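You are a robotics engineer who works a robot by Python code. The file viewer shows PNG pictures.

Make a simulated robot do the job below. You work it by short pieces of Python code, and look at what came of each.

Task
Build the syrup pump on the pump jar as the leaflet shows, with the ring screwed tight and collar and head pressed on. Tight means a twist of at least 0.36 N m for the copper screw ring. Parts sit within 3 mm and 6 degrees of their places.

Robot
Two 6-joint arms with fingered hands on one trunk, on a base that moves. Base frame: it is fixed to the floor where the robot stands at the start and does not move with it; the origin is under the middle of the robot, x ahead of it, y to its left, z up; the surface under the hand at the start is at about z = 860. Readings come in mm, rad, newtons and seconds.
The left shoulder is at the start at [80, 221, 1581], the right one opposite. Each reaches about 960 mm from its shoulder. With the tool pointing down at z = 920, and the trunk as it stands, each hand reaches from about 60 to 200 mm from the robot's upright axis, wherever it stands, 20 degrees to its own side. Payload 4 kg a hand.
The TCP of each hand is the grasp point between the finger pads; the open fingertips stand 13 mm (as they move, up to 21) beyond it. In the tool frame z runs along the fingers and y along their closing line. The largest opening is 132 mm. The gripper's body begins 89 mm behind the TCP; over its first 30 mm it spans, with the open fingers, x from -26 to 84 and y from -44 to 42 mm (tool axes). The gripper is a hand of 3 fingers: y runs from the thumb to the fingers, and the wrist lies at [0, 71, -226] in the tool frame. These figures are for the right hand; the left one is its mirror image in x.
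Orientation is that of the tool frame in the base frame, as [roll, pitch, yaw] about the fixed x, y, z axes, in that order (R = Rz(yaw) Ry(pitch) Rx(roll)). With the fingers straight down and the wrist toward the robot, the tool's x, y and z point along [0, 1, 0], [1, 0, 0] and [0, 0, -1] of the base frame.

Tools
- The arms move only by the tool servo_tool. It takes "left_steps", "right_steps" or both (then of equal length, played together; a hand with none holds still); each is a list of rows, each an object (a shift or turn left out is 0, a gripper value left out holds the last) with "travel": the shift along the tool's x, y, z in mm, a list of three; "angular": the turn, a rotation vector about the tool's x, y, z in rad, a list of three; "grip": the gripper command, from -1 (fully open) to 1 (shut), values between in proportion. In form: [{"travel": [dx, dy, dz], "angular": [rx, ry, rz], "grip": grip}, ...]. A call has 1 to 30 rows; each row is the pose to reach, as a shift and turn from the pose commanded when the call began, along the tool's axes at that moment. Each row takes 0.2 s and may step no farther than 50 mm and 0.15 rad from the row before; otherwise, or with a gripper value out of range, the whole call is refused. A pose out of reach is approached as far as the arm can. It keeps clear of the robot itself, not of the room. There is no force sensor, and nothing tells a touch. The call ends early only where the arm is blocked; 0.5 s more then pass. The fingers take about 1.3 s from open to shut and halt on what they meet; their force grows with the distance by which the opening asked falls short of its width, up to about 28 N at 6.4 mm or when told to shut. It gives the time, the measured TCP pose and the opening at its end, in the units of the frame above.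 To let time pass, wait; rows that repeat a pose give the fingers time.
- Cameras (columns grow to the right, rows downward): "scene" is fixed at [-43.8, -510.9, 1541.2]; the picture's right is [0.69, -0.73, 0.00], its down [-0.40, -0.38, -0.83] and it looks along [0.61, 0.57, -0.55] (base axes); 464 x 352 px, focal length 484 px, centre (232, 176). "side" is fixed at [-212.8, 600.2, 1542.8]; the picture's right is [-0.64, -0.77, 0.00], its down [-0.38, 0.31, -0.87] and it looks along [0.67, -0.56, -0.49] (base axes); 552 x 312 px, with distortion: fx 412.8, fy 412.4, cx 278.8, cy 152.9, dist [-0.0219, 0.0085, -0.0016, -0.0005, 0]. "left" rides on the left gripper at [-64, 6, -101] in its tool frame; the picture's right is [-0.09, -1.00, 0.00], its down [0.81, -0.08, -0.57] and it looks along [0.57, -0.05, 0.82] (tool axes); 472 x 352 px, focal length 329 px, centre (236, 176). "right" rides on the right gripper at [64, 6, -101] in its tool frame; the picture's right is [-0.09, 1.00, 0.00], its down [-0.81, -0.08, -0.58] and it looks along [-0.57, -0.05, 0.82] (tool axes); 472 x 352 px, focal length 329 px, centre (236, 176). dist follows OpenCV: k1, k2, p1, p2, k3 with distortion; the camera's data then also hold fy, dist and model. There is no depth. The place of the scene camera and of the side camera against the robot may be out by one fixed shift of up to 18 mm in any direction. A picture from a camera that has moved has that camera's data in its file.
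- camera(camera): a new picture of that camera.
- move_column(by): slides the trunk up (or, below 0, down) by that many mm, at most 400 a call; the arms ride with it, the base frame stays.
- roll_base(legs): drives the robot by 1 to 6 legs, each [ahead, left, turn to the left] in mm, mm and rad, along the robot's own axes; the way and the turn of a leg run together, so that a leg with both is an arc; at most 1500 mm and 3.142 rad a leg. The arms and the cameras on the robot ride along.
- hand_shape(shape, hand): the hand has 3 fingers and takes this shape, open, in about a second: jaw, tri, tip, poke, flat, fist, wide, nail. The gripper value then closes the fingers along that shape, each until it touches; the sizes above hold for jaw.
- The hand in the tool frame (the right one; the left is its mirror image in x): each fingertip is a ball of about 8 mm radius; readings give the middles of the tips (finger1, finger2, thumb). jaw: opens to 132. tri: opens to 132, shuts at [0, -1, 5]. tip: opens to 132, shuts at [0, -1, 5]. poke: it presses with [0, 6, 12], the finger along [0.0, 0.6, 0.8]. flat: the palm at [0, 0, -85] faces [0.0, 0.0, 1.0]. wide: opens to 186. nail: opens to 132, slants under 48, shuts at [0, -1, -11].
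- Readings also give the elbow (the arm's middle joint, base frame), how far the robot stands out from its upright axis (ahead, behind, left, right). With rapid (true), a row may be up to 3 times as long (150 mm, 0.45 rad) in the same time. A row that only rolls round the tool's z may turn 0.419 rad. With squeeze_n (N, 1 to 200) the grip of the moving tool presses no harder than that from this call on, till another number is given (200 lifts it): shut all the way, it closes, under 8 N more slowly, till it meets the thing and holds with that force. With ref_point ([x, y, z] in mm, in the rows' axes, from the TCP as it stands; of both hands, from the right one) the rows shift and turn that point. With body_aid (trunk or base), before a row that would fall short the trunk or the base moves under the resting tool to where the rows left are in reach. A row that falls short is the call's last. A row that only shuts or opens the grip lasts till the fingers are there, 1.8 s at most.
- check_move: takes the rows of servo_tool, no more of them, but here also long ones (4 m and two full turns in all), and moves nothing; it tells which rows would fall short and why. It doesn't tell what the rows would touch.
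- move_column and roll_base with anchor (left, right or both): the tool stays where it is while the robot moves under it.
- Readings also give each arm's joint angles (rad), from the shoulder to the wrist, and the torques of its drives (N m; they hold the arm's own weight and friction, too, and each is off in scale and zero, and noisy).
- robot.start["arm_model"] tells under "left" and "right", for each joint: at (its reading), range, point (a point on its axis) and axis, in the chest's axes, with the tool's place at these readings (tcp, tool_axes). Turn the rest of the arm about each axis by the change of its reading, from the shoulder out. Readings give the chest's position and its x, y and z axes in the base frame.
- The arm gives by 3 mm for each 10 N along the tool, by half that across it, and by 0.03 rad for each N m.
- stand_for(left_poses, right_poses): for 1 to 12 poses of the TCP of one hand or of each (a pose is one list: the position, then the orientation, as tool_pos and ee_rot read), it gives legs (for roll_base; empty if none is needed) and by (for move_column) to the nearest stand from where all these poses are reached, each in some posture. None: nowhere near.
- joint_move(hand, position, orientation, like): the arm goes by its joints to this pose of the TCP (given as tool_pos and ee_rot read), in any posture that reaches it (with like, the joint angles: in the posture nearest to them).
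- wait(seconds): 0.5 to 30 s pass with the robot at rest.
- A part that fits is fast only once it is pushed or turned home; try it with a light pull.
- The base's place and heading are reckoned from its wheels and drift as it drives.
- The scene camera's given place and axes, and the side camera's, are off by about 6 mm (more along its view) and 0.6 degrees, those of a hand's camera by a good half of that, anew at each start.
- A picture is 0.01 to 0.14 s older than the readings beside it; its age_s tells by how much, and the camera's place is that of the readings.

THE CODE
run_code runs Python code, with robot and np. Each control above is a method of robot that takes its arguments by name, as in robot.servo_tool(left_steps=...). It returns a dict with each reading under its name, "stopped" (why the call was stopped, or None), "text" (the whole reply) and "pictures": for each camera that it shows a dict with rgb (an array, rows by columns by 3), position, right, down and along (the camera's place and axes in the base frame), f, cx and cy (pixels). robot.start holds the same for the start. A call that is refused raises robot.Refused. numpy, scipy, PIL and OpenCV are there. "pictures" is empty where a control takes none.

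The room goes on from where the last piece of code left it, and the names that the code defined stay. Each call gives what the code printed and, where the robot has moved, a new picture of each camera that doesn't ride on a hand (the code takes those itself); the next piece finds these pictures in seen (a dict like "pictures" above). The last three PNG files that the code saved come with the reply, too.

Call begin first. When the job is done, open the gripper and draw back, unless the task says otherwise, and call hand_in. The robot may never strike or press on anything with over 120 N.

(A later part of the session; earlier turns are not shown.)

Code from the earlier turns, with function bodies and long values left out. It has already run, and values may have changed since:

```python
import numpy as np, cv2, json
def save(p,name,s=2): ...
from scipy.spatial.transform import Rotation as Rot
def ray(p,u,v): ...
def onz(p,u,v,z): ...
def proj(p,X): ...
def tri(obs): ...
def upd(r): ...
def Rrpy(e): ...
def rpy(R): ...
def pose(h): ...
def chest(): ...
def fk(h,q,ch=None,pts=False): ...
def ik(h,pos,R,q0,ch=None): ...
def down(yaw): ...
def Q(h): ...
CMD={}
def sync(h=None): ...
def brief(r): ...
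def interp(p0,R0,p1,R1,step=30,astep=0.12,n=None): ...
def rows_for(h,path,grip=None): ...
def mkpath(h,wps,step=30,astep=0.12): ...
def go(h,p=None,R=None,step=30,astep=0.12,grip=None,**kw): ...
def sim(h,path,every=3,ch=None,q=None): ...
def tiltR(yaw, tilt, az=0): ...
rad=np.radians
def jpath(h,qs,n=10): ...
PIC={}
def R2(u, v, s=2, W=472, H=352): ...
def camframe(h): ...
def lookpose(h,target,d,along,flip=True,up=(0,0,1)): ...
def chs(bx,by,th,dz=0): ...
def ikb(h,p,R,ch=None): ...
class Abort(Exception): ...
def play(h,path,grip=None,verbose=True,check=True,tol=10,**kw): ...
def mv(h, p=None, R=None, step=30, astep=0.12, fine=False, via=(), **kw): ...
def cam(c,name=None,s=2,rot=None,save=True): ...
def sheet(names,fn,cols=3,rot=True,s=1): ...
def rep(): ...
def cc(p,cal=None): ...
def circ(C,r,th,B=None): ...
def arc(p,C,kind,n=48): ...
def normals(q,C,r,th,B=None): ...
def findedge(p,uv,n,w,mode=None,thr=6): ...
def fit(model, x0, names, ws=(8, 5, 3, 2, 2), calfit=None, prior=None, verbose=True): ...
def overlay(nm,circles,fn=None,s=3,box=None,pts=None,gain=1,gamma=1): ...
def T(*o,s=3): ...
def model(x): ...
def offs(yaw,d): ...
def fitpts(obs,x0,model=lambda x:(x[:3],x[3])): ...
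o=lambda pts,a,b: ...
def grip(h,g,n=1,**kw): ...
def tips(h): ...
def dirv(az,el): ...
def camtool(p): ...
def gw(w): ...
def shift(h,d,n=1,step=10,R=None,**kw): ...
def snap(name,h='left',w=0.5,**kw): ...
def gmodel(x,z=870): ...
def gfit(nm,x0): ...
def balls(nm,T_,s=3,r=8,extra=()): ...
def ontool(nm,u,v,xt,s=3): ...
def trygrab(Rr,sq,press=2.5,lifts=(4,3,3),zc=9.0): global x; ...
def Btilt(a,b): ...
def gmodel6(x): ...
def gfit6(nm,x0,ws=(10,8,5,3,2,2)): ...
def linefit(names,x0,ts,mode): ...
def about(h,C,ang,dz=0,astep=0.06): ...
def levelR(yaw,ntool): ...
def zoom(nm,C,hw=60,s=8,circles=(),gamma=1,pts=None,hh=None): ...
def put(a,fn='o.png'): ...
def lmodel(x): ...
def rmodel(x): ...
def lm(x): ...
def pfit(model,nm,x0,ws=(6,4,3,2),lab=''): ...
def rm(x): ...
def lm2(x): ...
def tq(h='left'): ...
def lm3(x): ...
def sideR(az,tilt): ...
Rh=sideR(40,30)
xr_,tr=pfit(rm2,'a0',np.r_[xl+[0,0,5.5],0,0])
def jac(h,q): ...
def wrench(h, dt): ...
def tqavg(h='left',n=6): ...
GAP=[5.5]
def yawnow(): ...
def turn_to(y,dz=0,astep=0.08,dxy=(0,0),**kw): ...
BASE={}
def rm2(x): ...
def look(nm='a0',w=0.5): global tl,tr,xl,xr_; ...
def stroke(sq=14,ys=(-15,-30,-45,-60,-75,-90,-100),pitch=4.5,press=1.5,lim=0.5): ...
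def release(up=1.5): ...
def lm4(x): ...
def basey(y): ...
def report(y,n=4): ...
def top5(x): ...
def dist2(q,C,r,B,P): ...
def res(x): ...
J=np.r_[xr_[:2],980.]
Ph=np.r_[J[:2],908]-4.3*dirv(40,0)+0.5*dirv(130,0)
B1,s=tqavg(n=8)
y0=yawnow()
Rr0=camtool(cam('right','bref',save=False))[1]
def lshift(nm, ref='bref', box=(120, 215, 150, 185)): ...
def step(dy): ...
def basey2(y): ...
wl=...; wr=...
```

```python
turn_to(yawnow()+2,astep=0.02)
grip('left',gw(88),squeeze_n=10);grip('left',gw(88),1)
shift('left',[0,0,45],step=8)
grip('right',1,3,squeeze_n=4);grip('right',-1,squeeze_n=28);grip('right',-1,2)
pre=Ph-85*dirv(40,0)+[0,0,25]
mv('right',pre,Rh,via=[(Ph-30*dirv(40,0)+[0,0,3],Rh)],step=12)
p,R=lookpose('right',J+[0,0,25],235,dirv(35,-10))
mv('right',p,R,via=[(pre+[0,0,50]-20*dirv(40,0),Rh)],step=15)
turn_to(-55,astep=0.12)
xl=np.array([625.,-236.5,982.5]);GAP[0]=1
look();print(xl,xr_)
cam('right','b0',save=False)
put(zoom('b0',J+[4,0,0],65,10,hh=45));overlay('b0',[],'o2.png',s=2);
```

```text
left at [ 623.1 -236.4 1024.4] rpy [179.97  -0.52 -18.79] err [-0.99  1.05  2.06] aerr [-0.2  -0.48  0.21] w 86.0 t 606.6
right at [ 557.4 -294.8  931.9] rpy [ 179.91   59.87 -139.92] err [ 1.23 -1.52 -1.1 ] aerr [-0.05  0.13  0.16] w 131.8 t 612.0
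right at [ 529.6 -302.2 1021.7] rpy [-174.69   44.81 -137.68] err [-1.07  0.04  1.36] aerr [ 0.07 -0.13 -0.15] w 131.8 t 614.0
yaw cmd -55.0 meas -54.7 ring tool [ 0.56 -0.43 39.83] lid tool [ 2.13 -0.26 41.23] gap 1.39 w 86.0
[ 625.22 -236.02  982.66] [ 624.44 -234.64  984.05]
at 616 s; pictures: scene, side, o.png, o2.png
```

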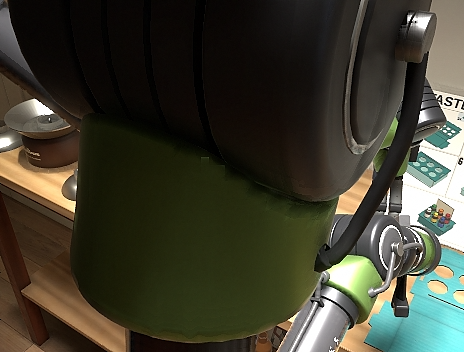

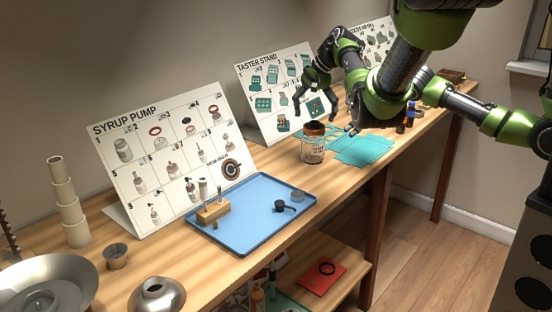

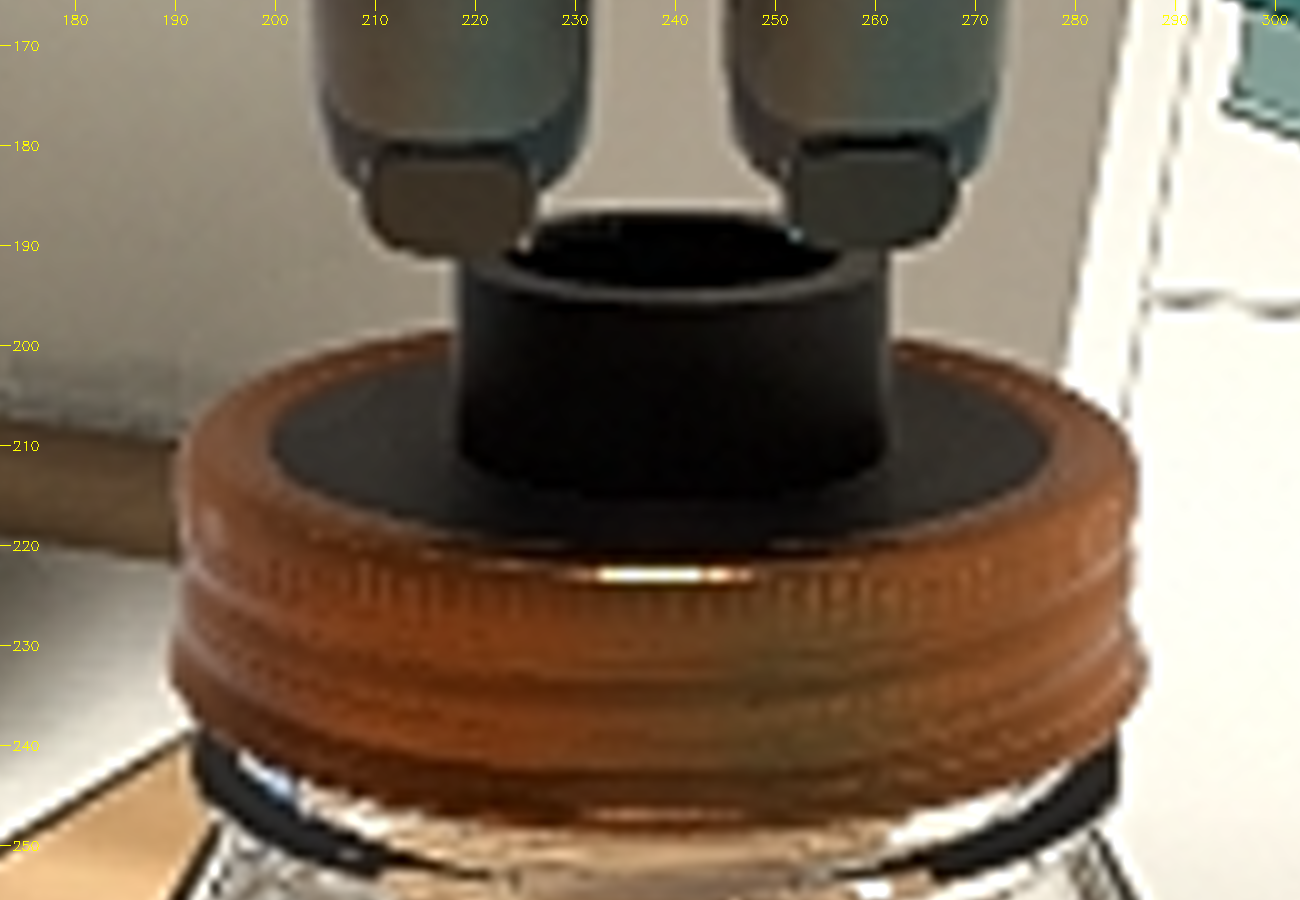

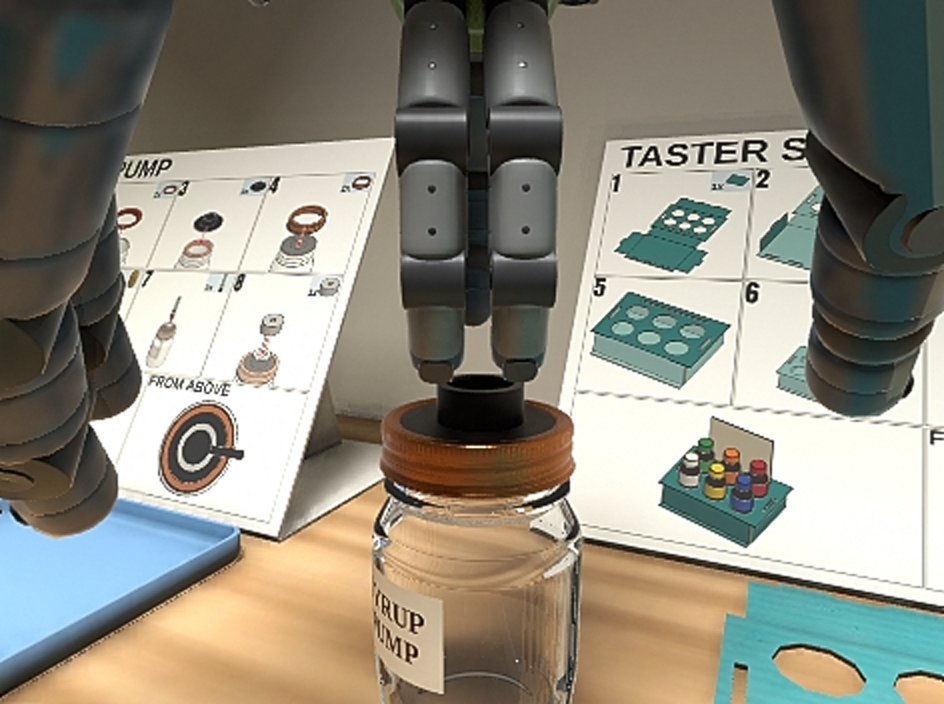

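```python
LID=xl.copy()
mv('left',[560,-80,1060],down(rad(-50)))
mv('left',[520,150,1045],down(rad(-15)));snap('e0')
mv('left',[545,205,1030],down(rad(-35)));snap('e1')
mv('left',[475,180,1000],tiltR(rad(5),rad(28),rad(5)),via=[([470,180,1040],tiltR(rad(5),rad(20),rad(5)))]);snap('e2')
mv('left',[470,175,945],tiltR(rad(5),rad(40),rad(5)));snap('e3')
sheet(['e0','e1','e2','e3'],'o.png',2,s=2)
```

```text
left at [ 559.6  -81.1 1061.1] rpy [-179.91   -0.17  -49.96] err [-0.4 -1.1  1.1] aerr [-0.07 -0.18  0.04] w 86.0 t 618.0
left at [ 520.2  151.6 1042.4] rpy [179.79   0.11 -15.3 ] err [ 0.2  1.6 -2.6] aerr [-0.17  0.16 -0.3 ] w 86.0 t 620.5
left at [ 546.8  204.7 1030.2] rpy [-179.91    0.34  -34.72] err [ 1.8 -0.3  0.2] aerr [0.27 0.23 0.28] w 86.0 t 622.2
left at [ 473.3  181.4 1002. ] rpy [-179.91  -28.07    4.87] err [-1.7  1.4  2. ] aerr [ 0.09 -0.07 -0.09] w 86.0 t 625.1
left at [471.4 174.4 945.2] rpy [179.79 -40.05   5.16] err [ 1.4 -0.6  0.2] aerr [-0.15 -0.06  0.02] w 86.0 t 626.6
at 627 s; pictures: scene, side, o.png
```

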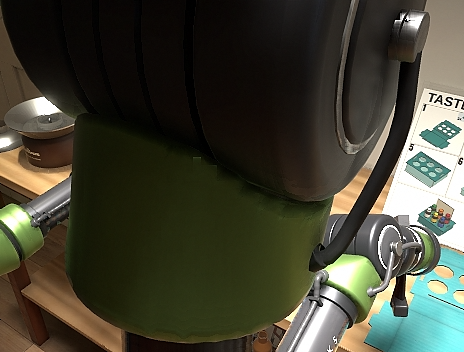

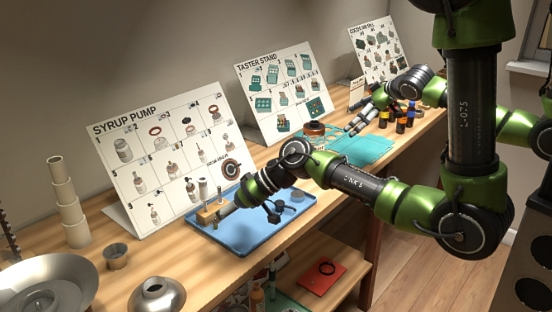

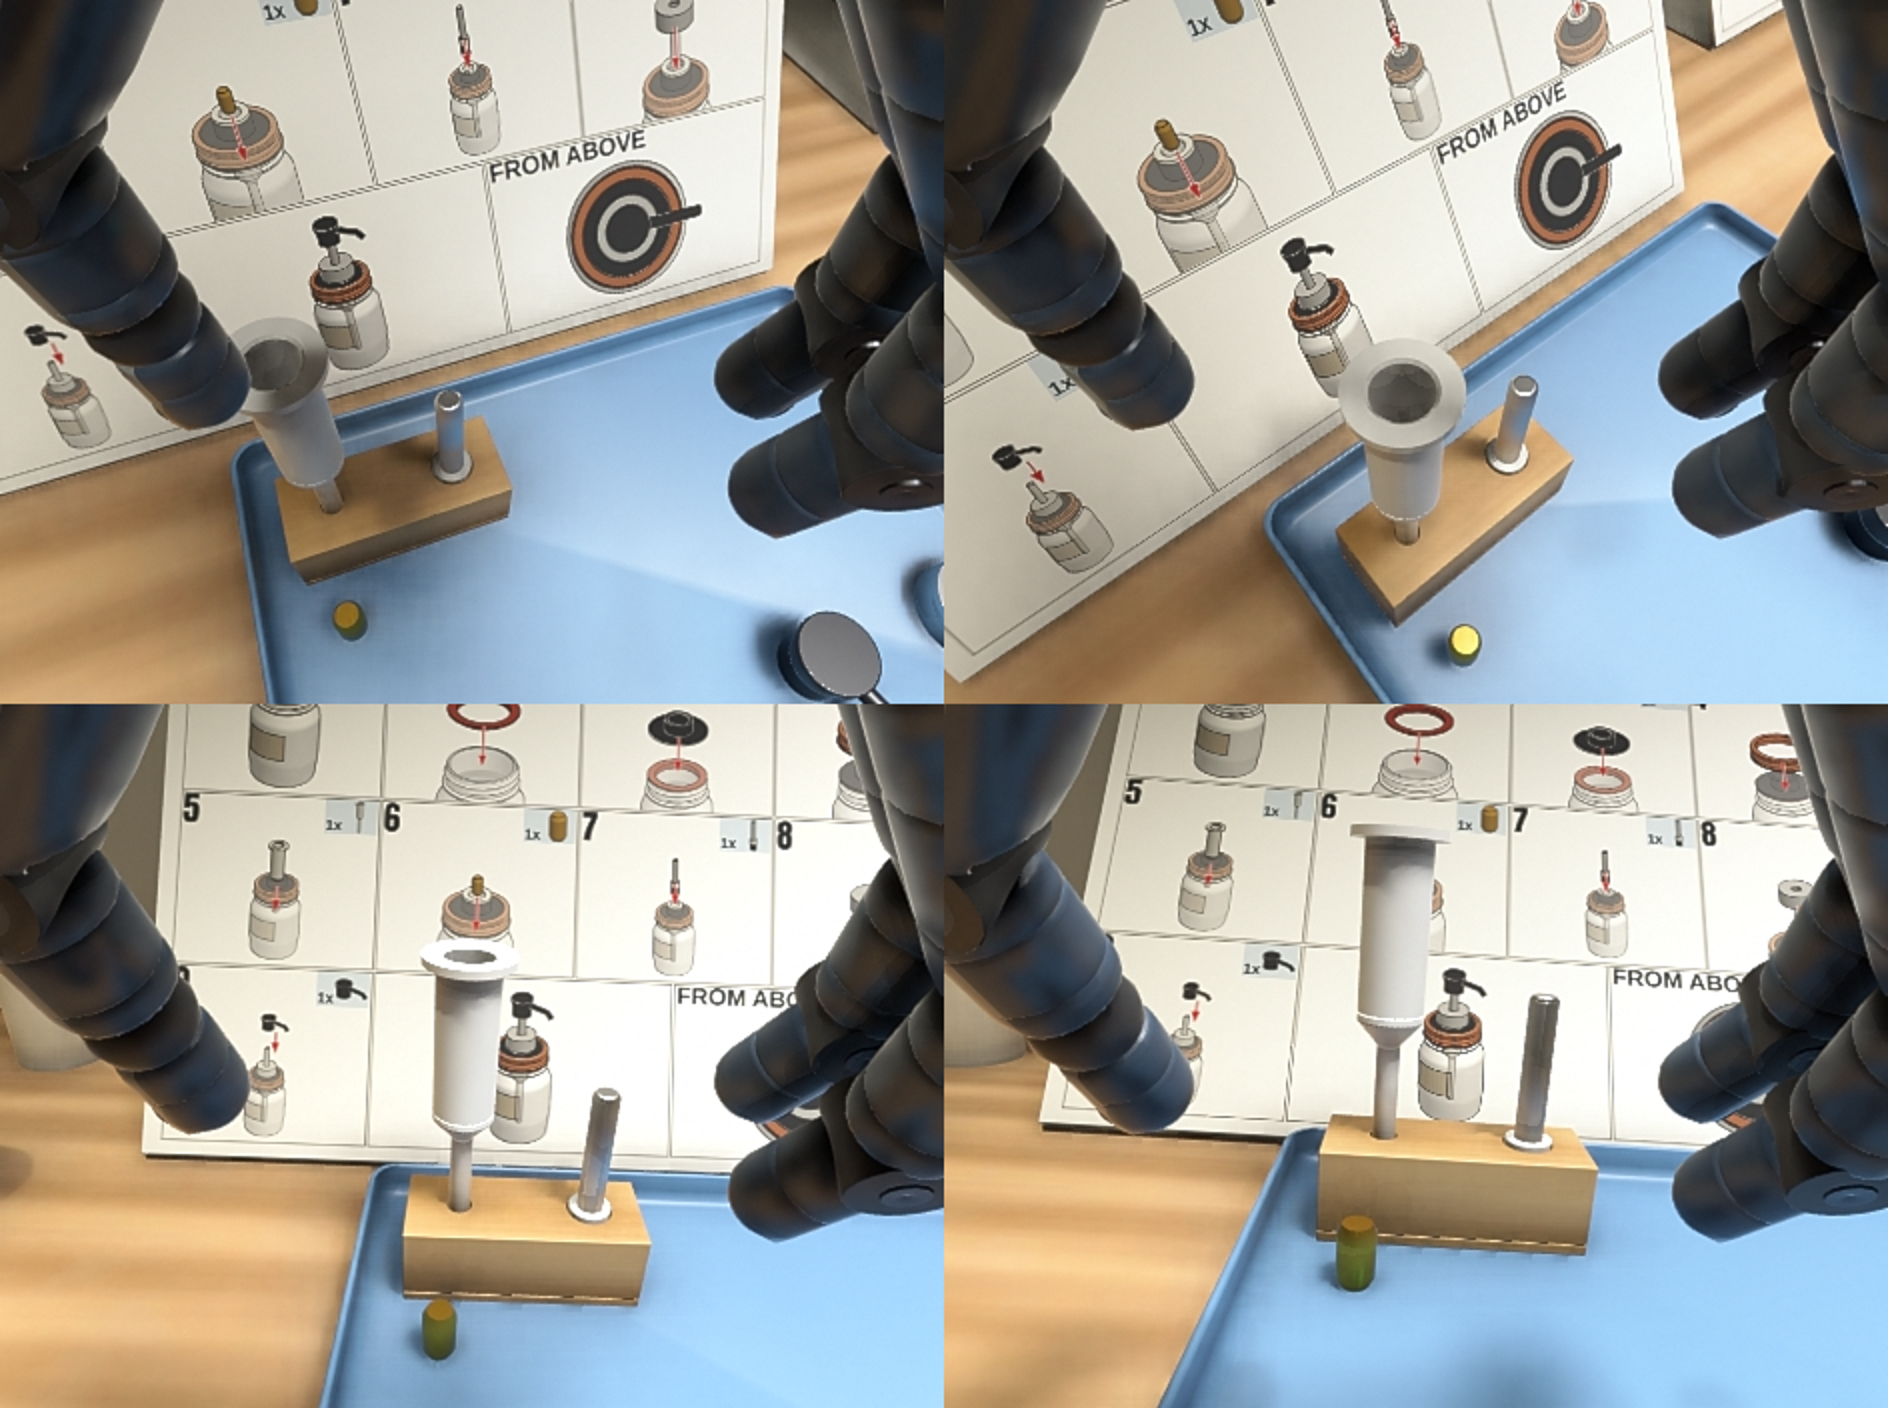

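```python
def TS(*o):
    ob=[]
    for n,u,v in o:
        i=int(n[1]);ob.append((n,u-944*(i%2),v-704*(i//2)))
    X,e=T(*ob,s=2);print(X,np.round(e,1).tolist());return X
HT=TS(('e0',274,363),('e1',1403,392),('e2',470,956),('e3',1400,828))
HB=TS(('e0',329,505),('e1',1406,535),('e2',460,1206),('e3',1384,1134))
HC=TS(('e2',462,1118),('e3',1391,1021),('e1',1405,492))
PT=TS(('e0',449,399),('e1',1524,385),('e2',607,1094),('e3',1545,997))
PB=TS(('e0',452,465),('e1',1508,453),('e2',589,1209),('e3',1528,1141))
SP=TS(('e0',347,612),('e1',1464,639),('e2',440,1308),('e3',1358,1223))
def wid(nm,X,px): 
    q=cc(PIC[nm]);return px/2*((X-q['position'])@q['along'])/q['f']
print('flange',wid('e3',HT,100),wid('e1',HT,125),'bore',wid('e1',HT,73),'barrel',wid('e3',HC,66),'tube',wid('e3',HB,23),'rod',wid('e3',PT,28),'pl flange',wid('e3',PB,47),'plug',wid('e3',SP,40))
put(np.hstack([zoom('e3',(HT+HB)/2,45,6,hh=95),zoom('e3',(PT+PB)/2,45,6,hh=95),zoom('e3',SP,45,6,hh=95)]))
```

```text
[566.69 199.77 994.63] [[3.7, -0.3], [1.6, -1.7], [-2.4, -0.7], [-2.4, 0.5]]
[566.65 199.65 895.4 ] [[0.3, 0.1], [0.9, -0.9], [-0.8, -0.6], [-0.6, 0.7]]
[566.59 200.08 934.97] [[-1.6, -0.6], [-0.1, 0.9], [1.6, -1.2]]
[576.17 150.48 946.45] [[1.5, -0.3], [2.0, -1.1], [-2.1, -0.7], [-1.6, 1.2]]
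[575.32 150.15 896.24] [[1.2, 0.2], [1.7, -1.7], [-2.1, -0.5], [-1.6, 0.9]]
[528.12 198.08 882.85] [[1.8, -0.6], [1.4, -0.9], [-2.1, -1.3], [-1.9, 1.2]]
flange 30.349454429851274 30.056584124901566 bore 17.553045128942514 barrel 21.54366080210109 tube 7.859033172039332 rod 9.132945568686578 pl flange 16.17985478308029 plug 11.606785433175434
at 627 s; pictures: o.png
```

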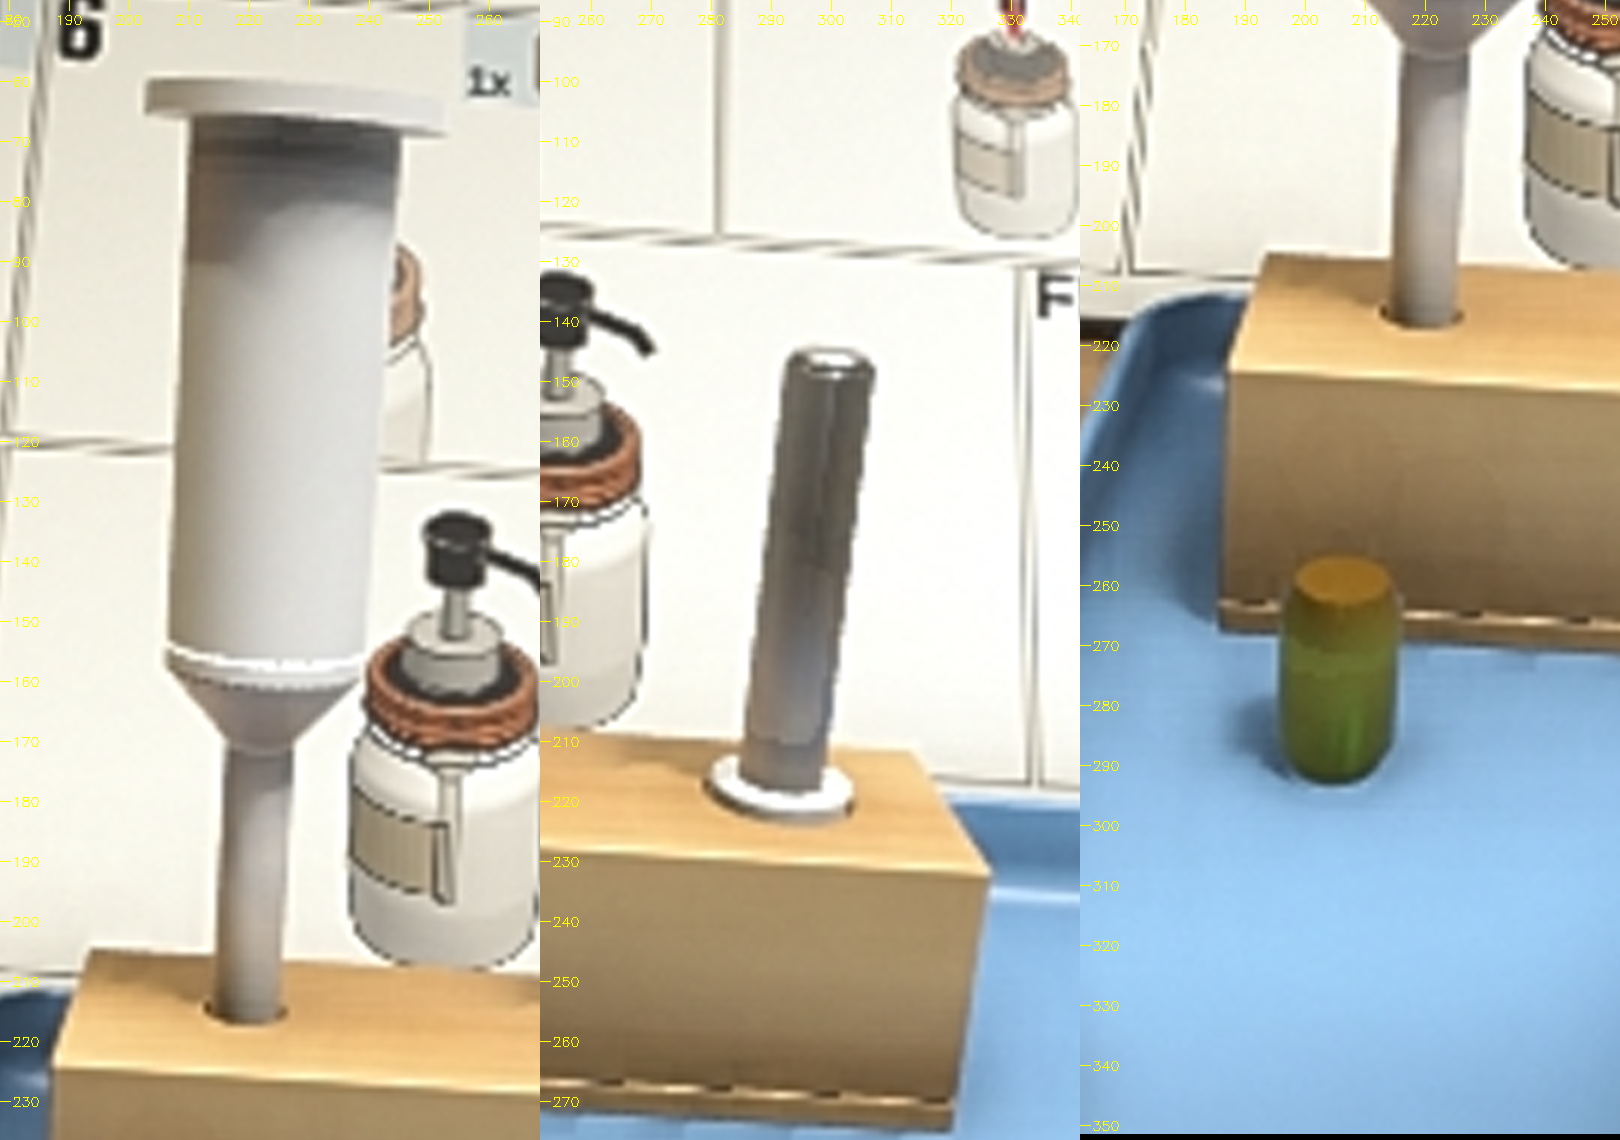

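```python
upd(robot.wait(seconds=0.5))
print(pose('left'),pose('right'))
cam('left','a_l');cam('right','a_r');cam('side','a_s')
```

```text
(array([471.3, 174.5, 945.3]), array([[ 0.76,  0.09,  0.64],
       [ 0.07, -1.  ,  0.05],
       [ 0.65,  0.01, -0.76]])) (array([ 529.8, -300.3, 1021.9]), array([[-0.52, -0.62,  0.58],
       [-0.48,  0.78,  0.4 ],
       [-0.7 , -0.07, -0.71]]))
at 628 s; pictures: scene, side, a_l.png, a_r.png, a_s.png
```

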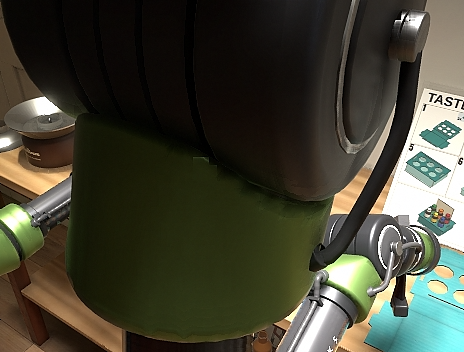

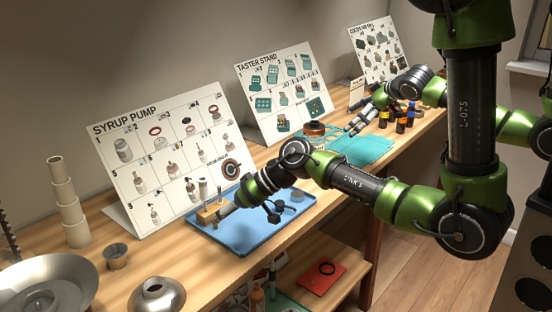

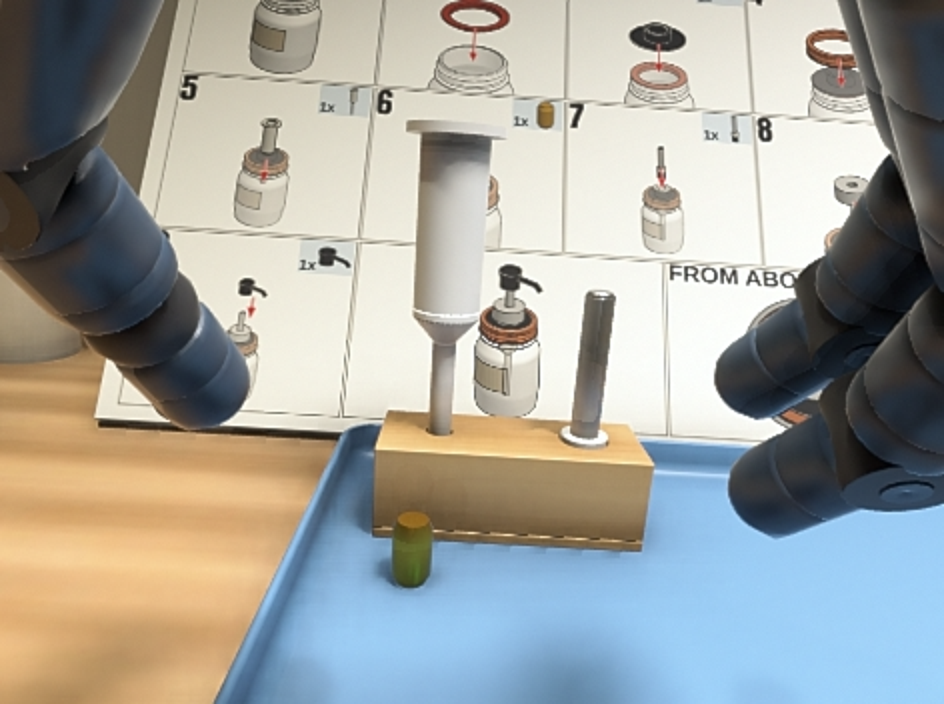

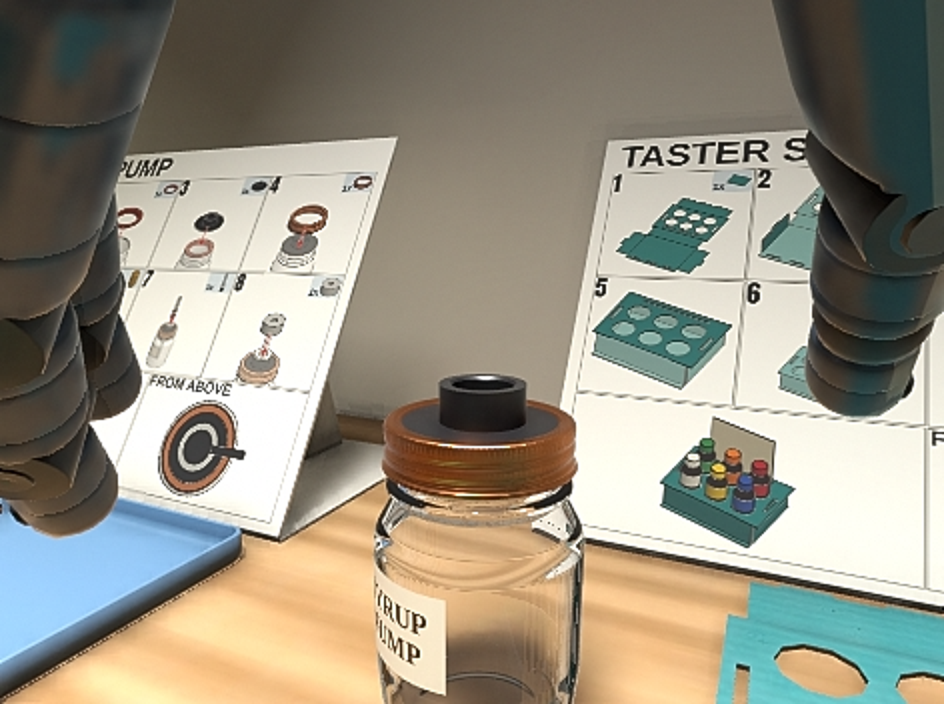

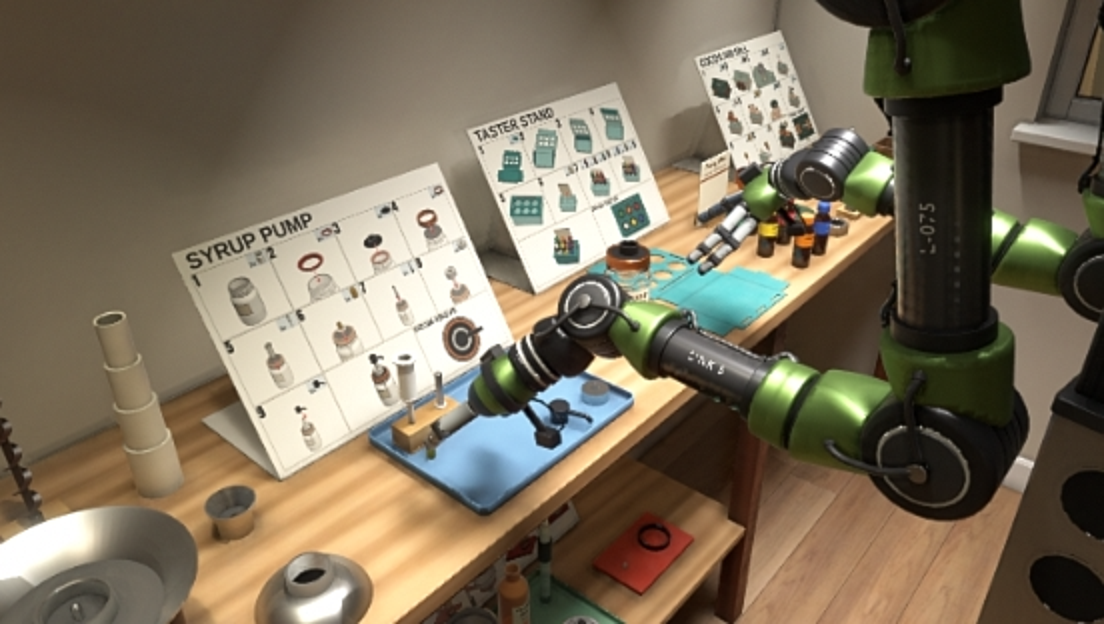

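```python
print(HT,LID,PT,PB,SP)
for yaw in (-20,-40,-55,-70):
    for p in ([566.7,199.8,988],[566.7,199.8,1135],[590,0,1140],[625,-236,1135],[625,-236,1060],[625,-236,1010]):
        q,e=ikb('left',p,down(rad(yaw)))
        print(yaw,p,np.round(q,2),round(e,2))
print(Q('left'))
print([ (j['range']) for j in robot.start['arm_model']['left']['joints']] if 'joints' in robot.start['arm_model']['left'] else robot.start['arm_model']['left'])
```

```text
[566.69 199.77 994.63] [ 625.22 -236.02  982.66] [576.17 150.48 946.45] [575.32 150.15 896.24] [528.12 198.08 882.85]
-20 [566.7, 199.8, 988] [ 0.17  0.24  0.    1.64 -0.59 -1.5  -2.17] 0.0
-20 [566.7, 199.8, 1135] [ 0.17  0.39  0.    1.88 -0.61 -1.82 -2.39] 0.0
-20 [590, 0, 1140] [-0.25  0.47  0.    1.77 -0.78 -2.01 -2.1 ] 0.0
-20 [625, -236, 1135] [-0.61  0.79  0.    1.16 -0.76 -2.01 -1.64] 4.62
-20 [625, -236, 1060] [-0.61  0.75  0.    1.02 -0.71 -1.89 -1.51] 0.0
-20 [625, -236, 1010] [-0.61  0.74  0.    0.89 -0.69 -1.78 -1.41] 0.0
-40 [566.7, 199.8, 988] [ 0.21  0.19  0.    1.7  -0.42 -1.33 -2.5 ] 0.0
-40 [566.7, 199.8, 1135] [ 0.21  0.35  0.    1.94 -0.41 -1.7  -2.66] 0.0
-40 [590, 0, 1140] [-0.23  0.41  0.    1.86 -0.64 -1.85 -2.35] 0.0
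-40 [625, -236, 1135] [-0.61  0.72  0.    1.3  -0.73 -1.86 -1.93] 0.0
-40 [625, -236, 1060] [-0.61  0.67  0.    1.17 -0.7  -1.72 -1.81] 0.0
-40 [625, -236, 1010] [-0.61  0.65  0.    1.06 -0.69 -1.62 -1.73] 0.0
-55 [566.7, 199.8, 988] [ 0.24  0.17  0.    1.73 -0.24 -1.25 -2.78] 0.0
-55 [566.7, 199.8, 1135] [ 0.24  0.33  0.    1.98 -0.23 -1.64 -2.87] 0.0
-55 [590, 0, 1140] [-0.21  0.38  0.    1.91 -0.5  -1.75 -2.55] 0.0
-55 [625, -236, 1135] [-0.6   0.67  0.    1.39 -0.65 -1.73 -2.15] 0.0
-55 [625, -236, 1060] [-0.6   0.61  0.    1.27 -0.64 -1.59 -2.04] 0.0
-55 [625, -236, 1010] [-0.6   0.59  0.    1.16 -0.65 -1.49 -1.96] 0.0
-70 [566.7, 199.8, 988] [ 0.26  0.16  0.    1.74 -0.1  -1.21 -3.  ] 12.1
-70 [566.7, 199.8, 1135] [ 0.27  0.32  0.    1.99 -0.08 -1.61 -3.  ] 19.4
-70 [590, 0, 1140] [-0.18  0.35  0.    1.95 -0.33 -1.68 -2.76] 0.0
-70 [625, -236, 1135] [-0.59  0.63  0.    1.46 -0.54 -1.63 -2.37] 0.0
-70 [625, -236, 1060] [-0.59  0.56  0.    1.35 -0.54 -1.47 -2.28] 0.0
-70 [625, -236, 1010] [-0.59  0.54  0.    1.25 -0.56 -1.36 -2.21] 0.0
[ 0.15 -0.37  0.    1.99 -0.78 -1.04 -1.17]
{'at': [0.71367, 0.55955, 0.0, 0.91717, -0.47839, -1.99369, -0.79622], 'range': [[-1.8675, 1.8675], [-1.15192, 2.16421], [0.0, 0.0], [0.03491, 2.56563], [-2.86234, 2.86234], [-2.00713, 2.00713], [-3.00197, 3.00197]], 'point': [[74.6, 219.5, 104.2], [75.0, 219.6, 0.6], [120.4, 258.7, -94.6], [250.7, 371.2, -296.4], [330.5, 440.2, -344.2], [505.6, 591.8, -365.3], [460.9, 591.8, -419.2]], 'axis': [[-0.0032, -0.0008, 1.0], [0.6547, -0.7559, 0.0015], [0.0, 0.0, 0.0], [0.6547, -0.7559, 0.0015], [-0.7529, -0.6519, 0.091], [0.55, -0.699, -0.4571], [0.6387, -0.0006, 0.7695]], 'slides': [False, False, False, False, False, False, False], 'tcp': [436.1, 592.0, -591.3], 'tool_axes': [[0.0, 1.0, 0.0008], [1.0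, 0.0, 0.0053], [0.0053, 0.0008, -1.0]]}
at 628 s; pictures: none, as the robot has not moved
```

```python
sync()
R0=CMD['left'][1]
Rb=down(rad(-45))
mv('left',[465,175,1050],R0,step=30)
grip('left',gw(50))
mv('left',[566.7,199.8,1030],Rb,via=[([520,190,1060],Rb)],step=25)
snap('b1');
def bodym(x):
    C=np.array(x[:3]);return [(C,15.1,'all',None),(C,8.75,'all',None)]
overlay('b1',bodym(HT),'b1.png',s=2)
print(tips('left'))
```

```text
left at [ 464.6  175.  1048.2] rpy [179.45 -40.28   5.44] err [-0.4  0.  -1.8] aerr [0. 0. 0.] w 86.0 t 629.0
left at [ 565.8  199.1 1029.5] rpy [-179.79    0.17  -45.32] err [-0.9 -0.7 -0.5] aerr [ 0.27 -0.02 -0.32] w 50.7 t 633.7
[[-12.1  33.3   4.8]
 [ 12.   33.2   5.7]
 [ -0.1 -34.3   3.9]]
at 634 s; pictures: scene, side, b1.png
```

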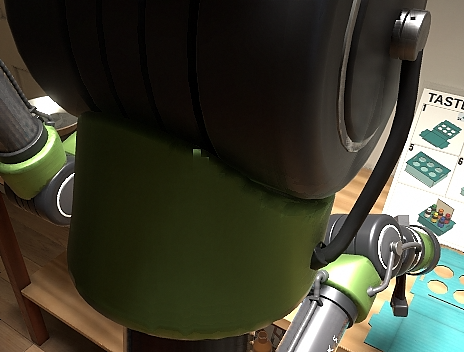

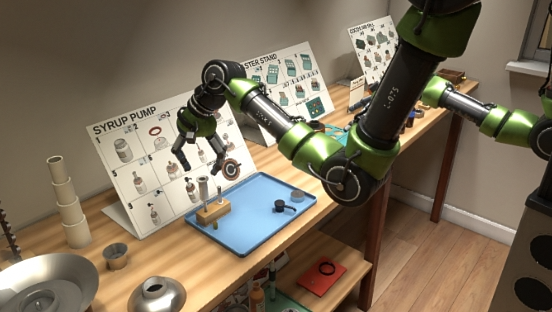

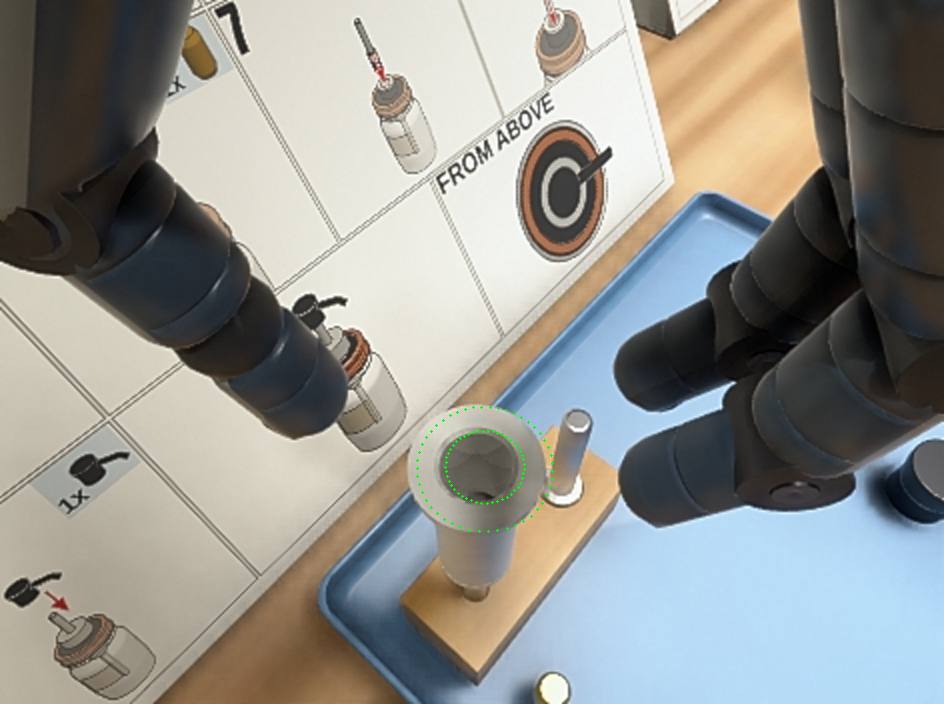

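```python
def bm(x):
    C=np.array([x[0],x[1],x[2]]);return [(C,15.1,'far',None),(C,8.75,'all',None)]
x,t=pfit(bm,'b1',HT)
bm2=lambda x: bm([x[0],x[1],994.6])
x2=fit(bm2,HT[:2],['b1'],ws=(5,3,2));print(x2)
Pg=np.r_[x2,987.8]-Rb@np.array([0,1.7,0])
mv('left',Pg+[0,0,20],Rb,step=10)
mv('left',Pg,Rb,step=7)
snap('b2')
x,t=pfit(bm,'b2',HT)
x2=fit(bm2,HT[:2],['b2'],ws=(5,3,2));P,R=camtool(PIC['b2']);print(x2,R.T@(np.r_[x2,994.6]-P))
overlay('b2',bm2(x2),'b2.png',s=2)
```

```text
b1  [567.55 201.45 996.55] tool [ 1.26 -1.06 33.09]
med res {'b1': 0.49}
[568.32 200.65]
left at [ 568.6  202.4 1009.7] rpy [179.74   0.29 -44.69] err [-0.92  0.55  1.9 ] aerr [0.02 0.39 0.31] w 50.7 t 635.3
left at [571.2 201.6 987.1] rpy [-179.79   -0.29  -45.21] err [ 1.68 -0.25 -0.7 ] aerr [-0.06 -0.35 -0.21] w 50.7 t 636.6
b2  [568.52 200.97 995.75] tool [-0.71  2.54 -9.51]
med res {'b2': 0.25}
[569.29 200.23] [ 0.35  2.53 -8.35]
at 637 s; pictures: scene, side, b2.png
```

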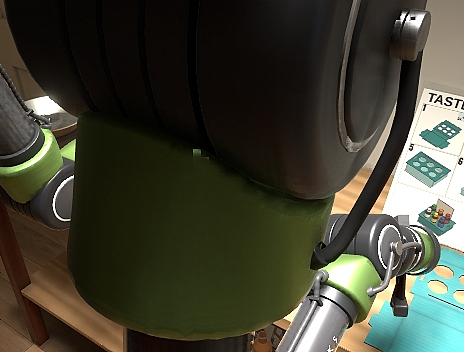

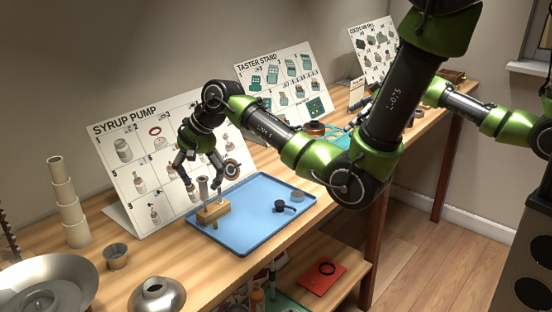

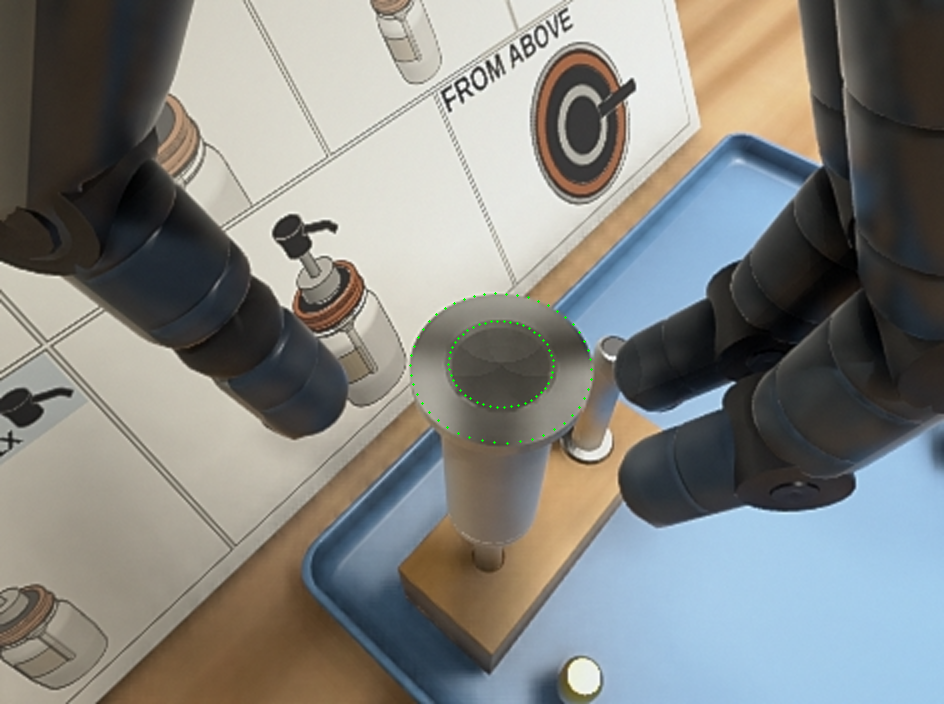

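```python
r=grip('left',1,squeeze_n=5);print(r['left_gripper_width'],tips('left'))
r=grip('left',1,n=2,squeeze_n=10);print(r['left_gripper_width'],tips('left'))
snap('b3')
x,t=pfit(bm,'b3',HT+[2,1,0])
overlay('b3',bm(x),'b3.png',s=2)
```

```text
14.7 [[-12.4  11.9   5.2]
 [ 11.6  15.8   4.6]
 [  0.  -16.8   3.5]]
14.8 [[-12.4  11.9   5.2]
 [ 12.2  14.8   5.6]
 [ -0.1 -14.3   2.8]]
b3  [569.61 201.07 997.19] tool [  0.06   1.69 -10.94]
at 641 s; pictures: scene, side, b3.png
```

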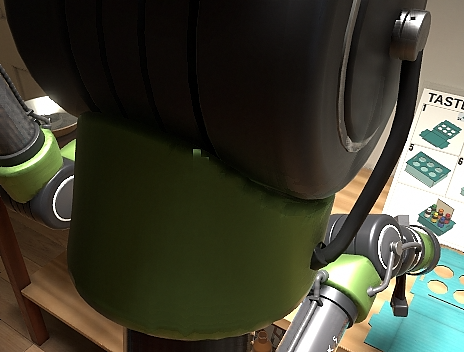

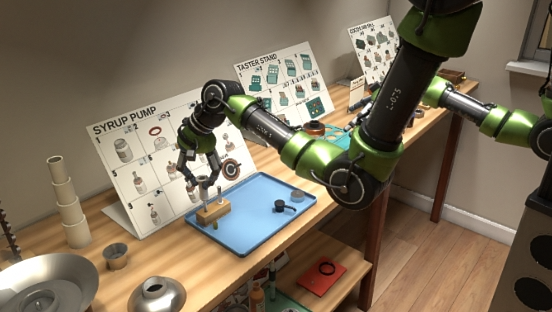

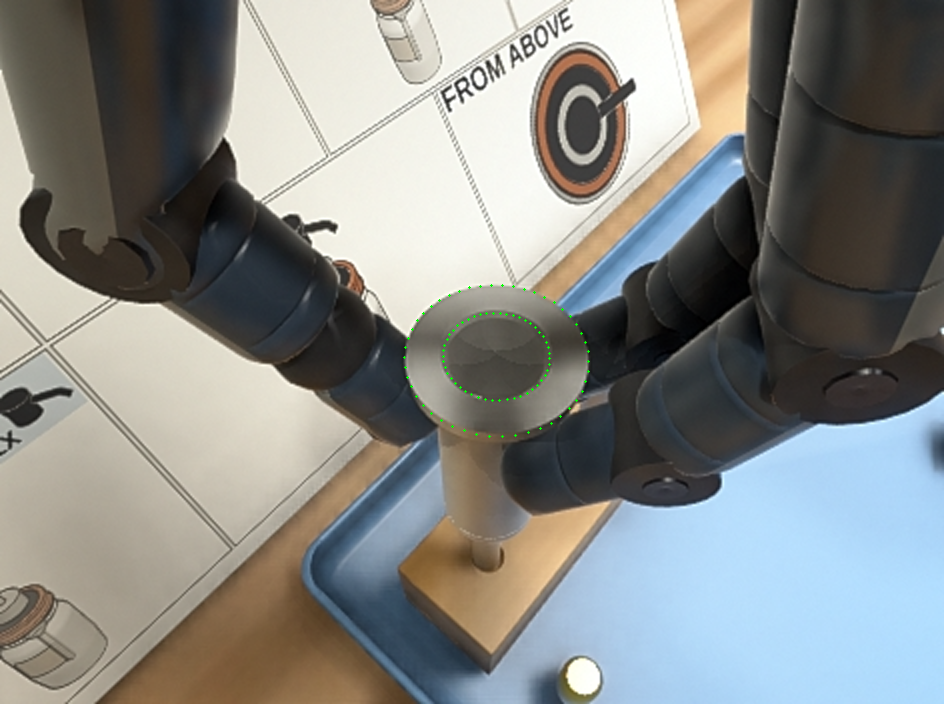

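```python
shift('left',[0,0,12],step=4)
snap('b4');x,t=pfit(bm,'b4',x+[0,0,12])
shift('left',[0,0,38],step=5)
snap('b5');x,t=pfit(bm,'b5',x+[0,0,38])
sheet(['b4','b5'],'b45.png',cols=2,s=1.5)
print(tips('left'))
```

```text
left at [570.8 202.1 998.9] rpy [-179.85   -0.4   -45.32] err [ 1.28  0.25 -0.9 ] aerr [-0.18 -0.39 -0.32] w 14.8 t 641.6
b4  [ 569.96  200.2  1009.7 ] tool [  0.77   1.73 -10.26]
left at [ 569.5  202.3 1037.6] rpy [-179.79   -0.4   -45.32] err [-0.02  0.45 -0.2 ] aerr [-0.14 -0.43 -0.32] w 14.7 t 644.2
b5  [ 567.54  201.37 1050.32] tool [ -0.45   1.46 -11.55]
[[-12.4  11.9   5.2]
 [ 12.2  14.8   5.6]
 [ -0.1 -14.3   2.8]]
at 645 s; pictures: scene, side, b45.png
```

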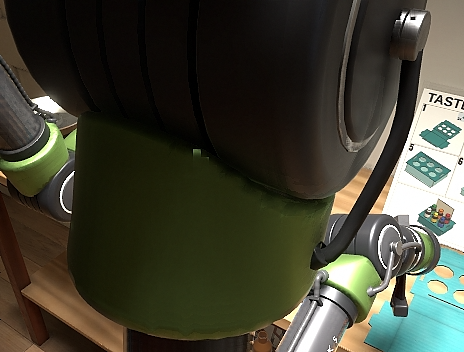

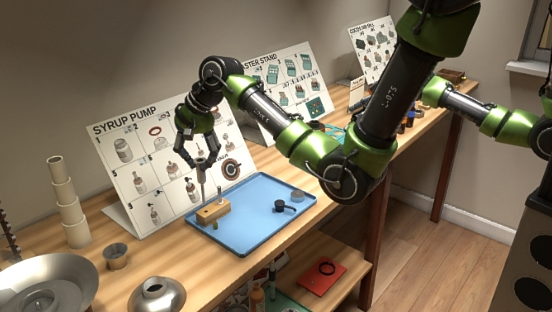

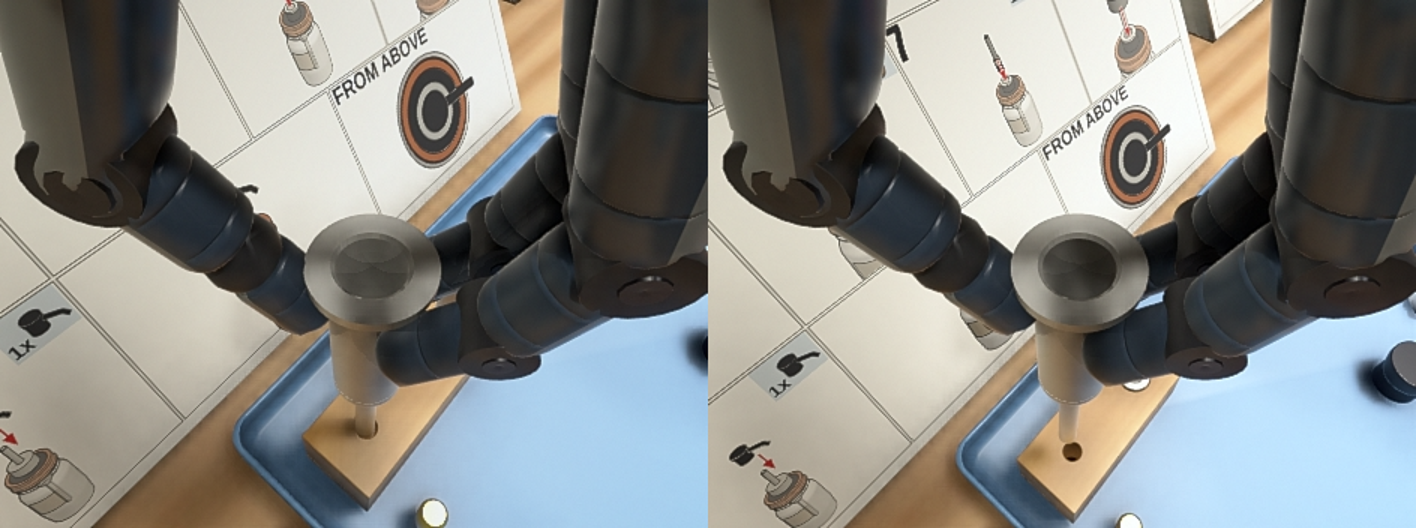

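```python
Rj=down(rad(-55))
shift('left',[0,0,105],step=15)
Pj=np.r_[LID[:2],1145]-Rj@np.array([0,1.6,0])
mv('left',Pj,Rj,via=[([575,0,1148],down(rad(-50)))],step=20)
snap('b6');cam('right','b6r',save=False)
sheet(['b6','b6r'],'b6.png',cols=2,s=2)
```

```text
left at [ 570.3  202.8 1142.9] rpy [-179.79   -0.4   -45.32] err [0.78 0.95 0.1 ] aerr [-0.14 -0.43 -0.32] w 14.6 t 646.7
left at [ 626.2 -236.7 1143.1] rpy [-179.91    0.34  -54.72] err [-0.33 -1.6  -1.9 ] aerr [0.33 0.12 0.28] w 14.6 t 652.4
at 653 s; pictures: scene, side, b6.png
```

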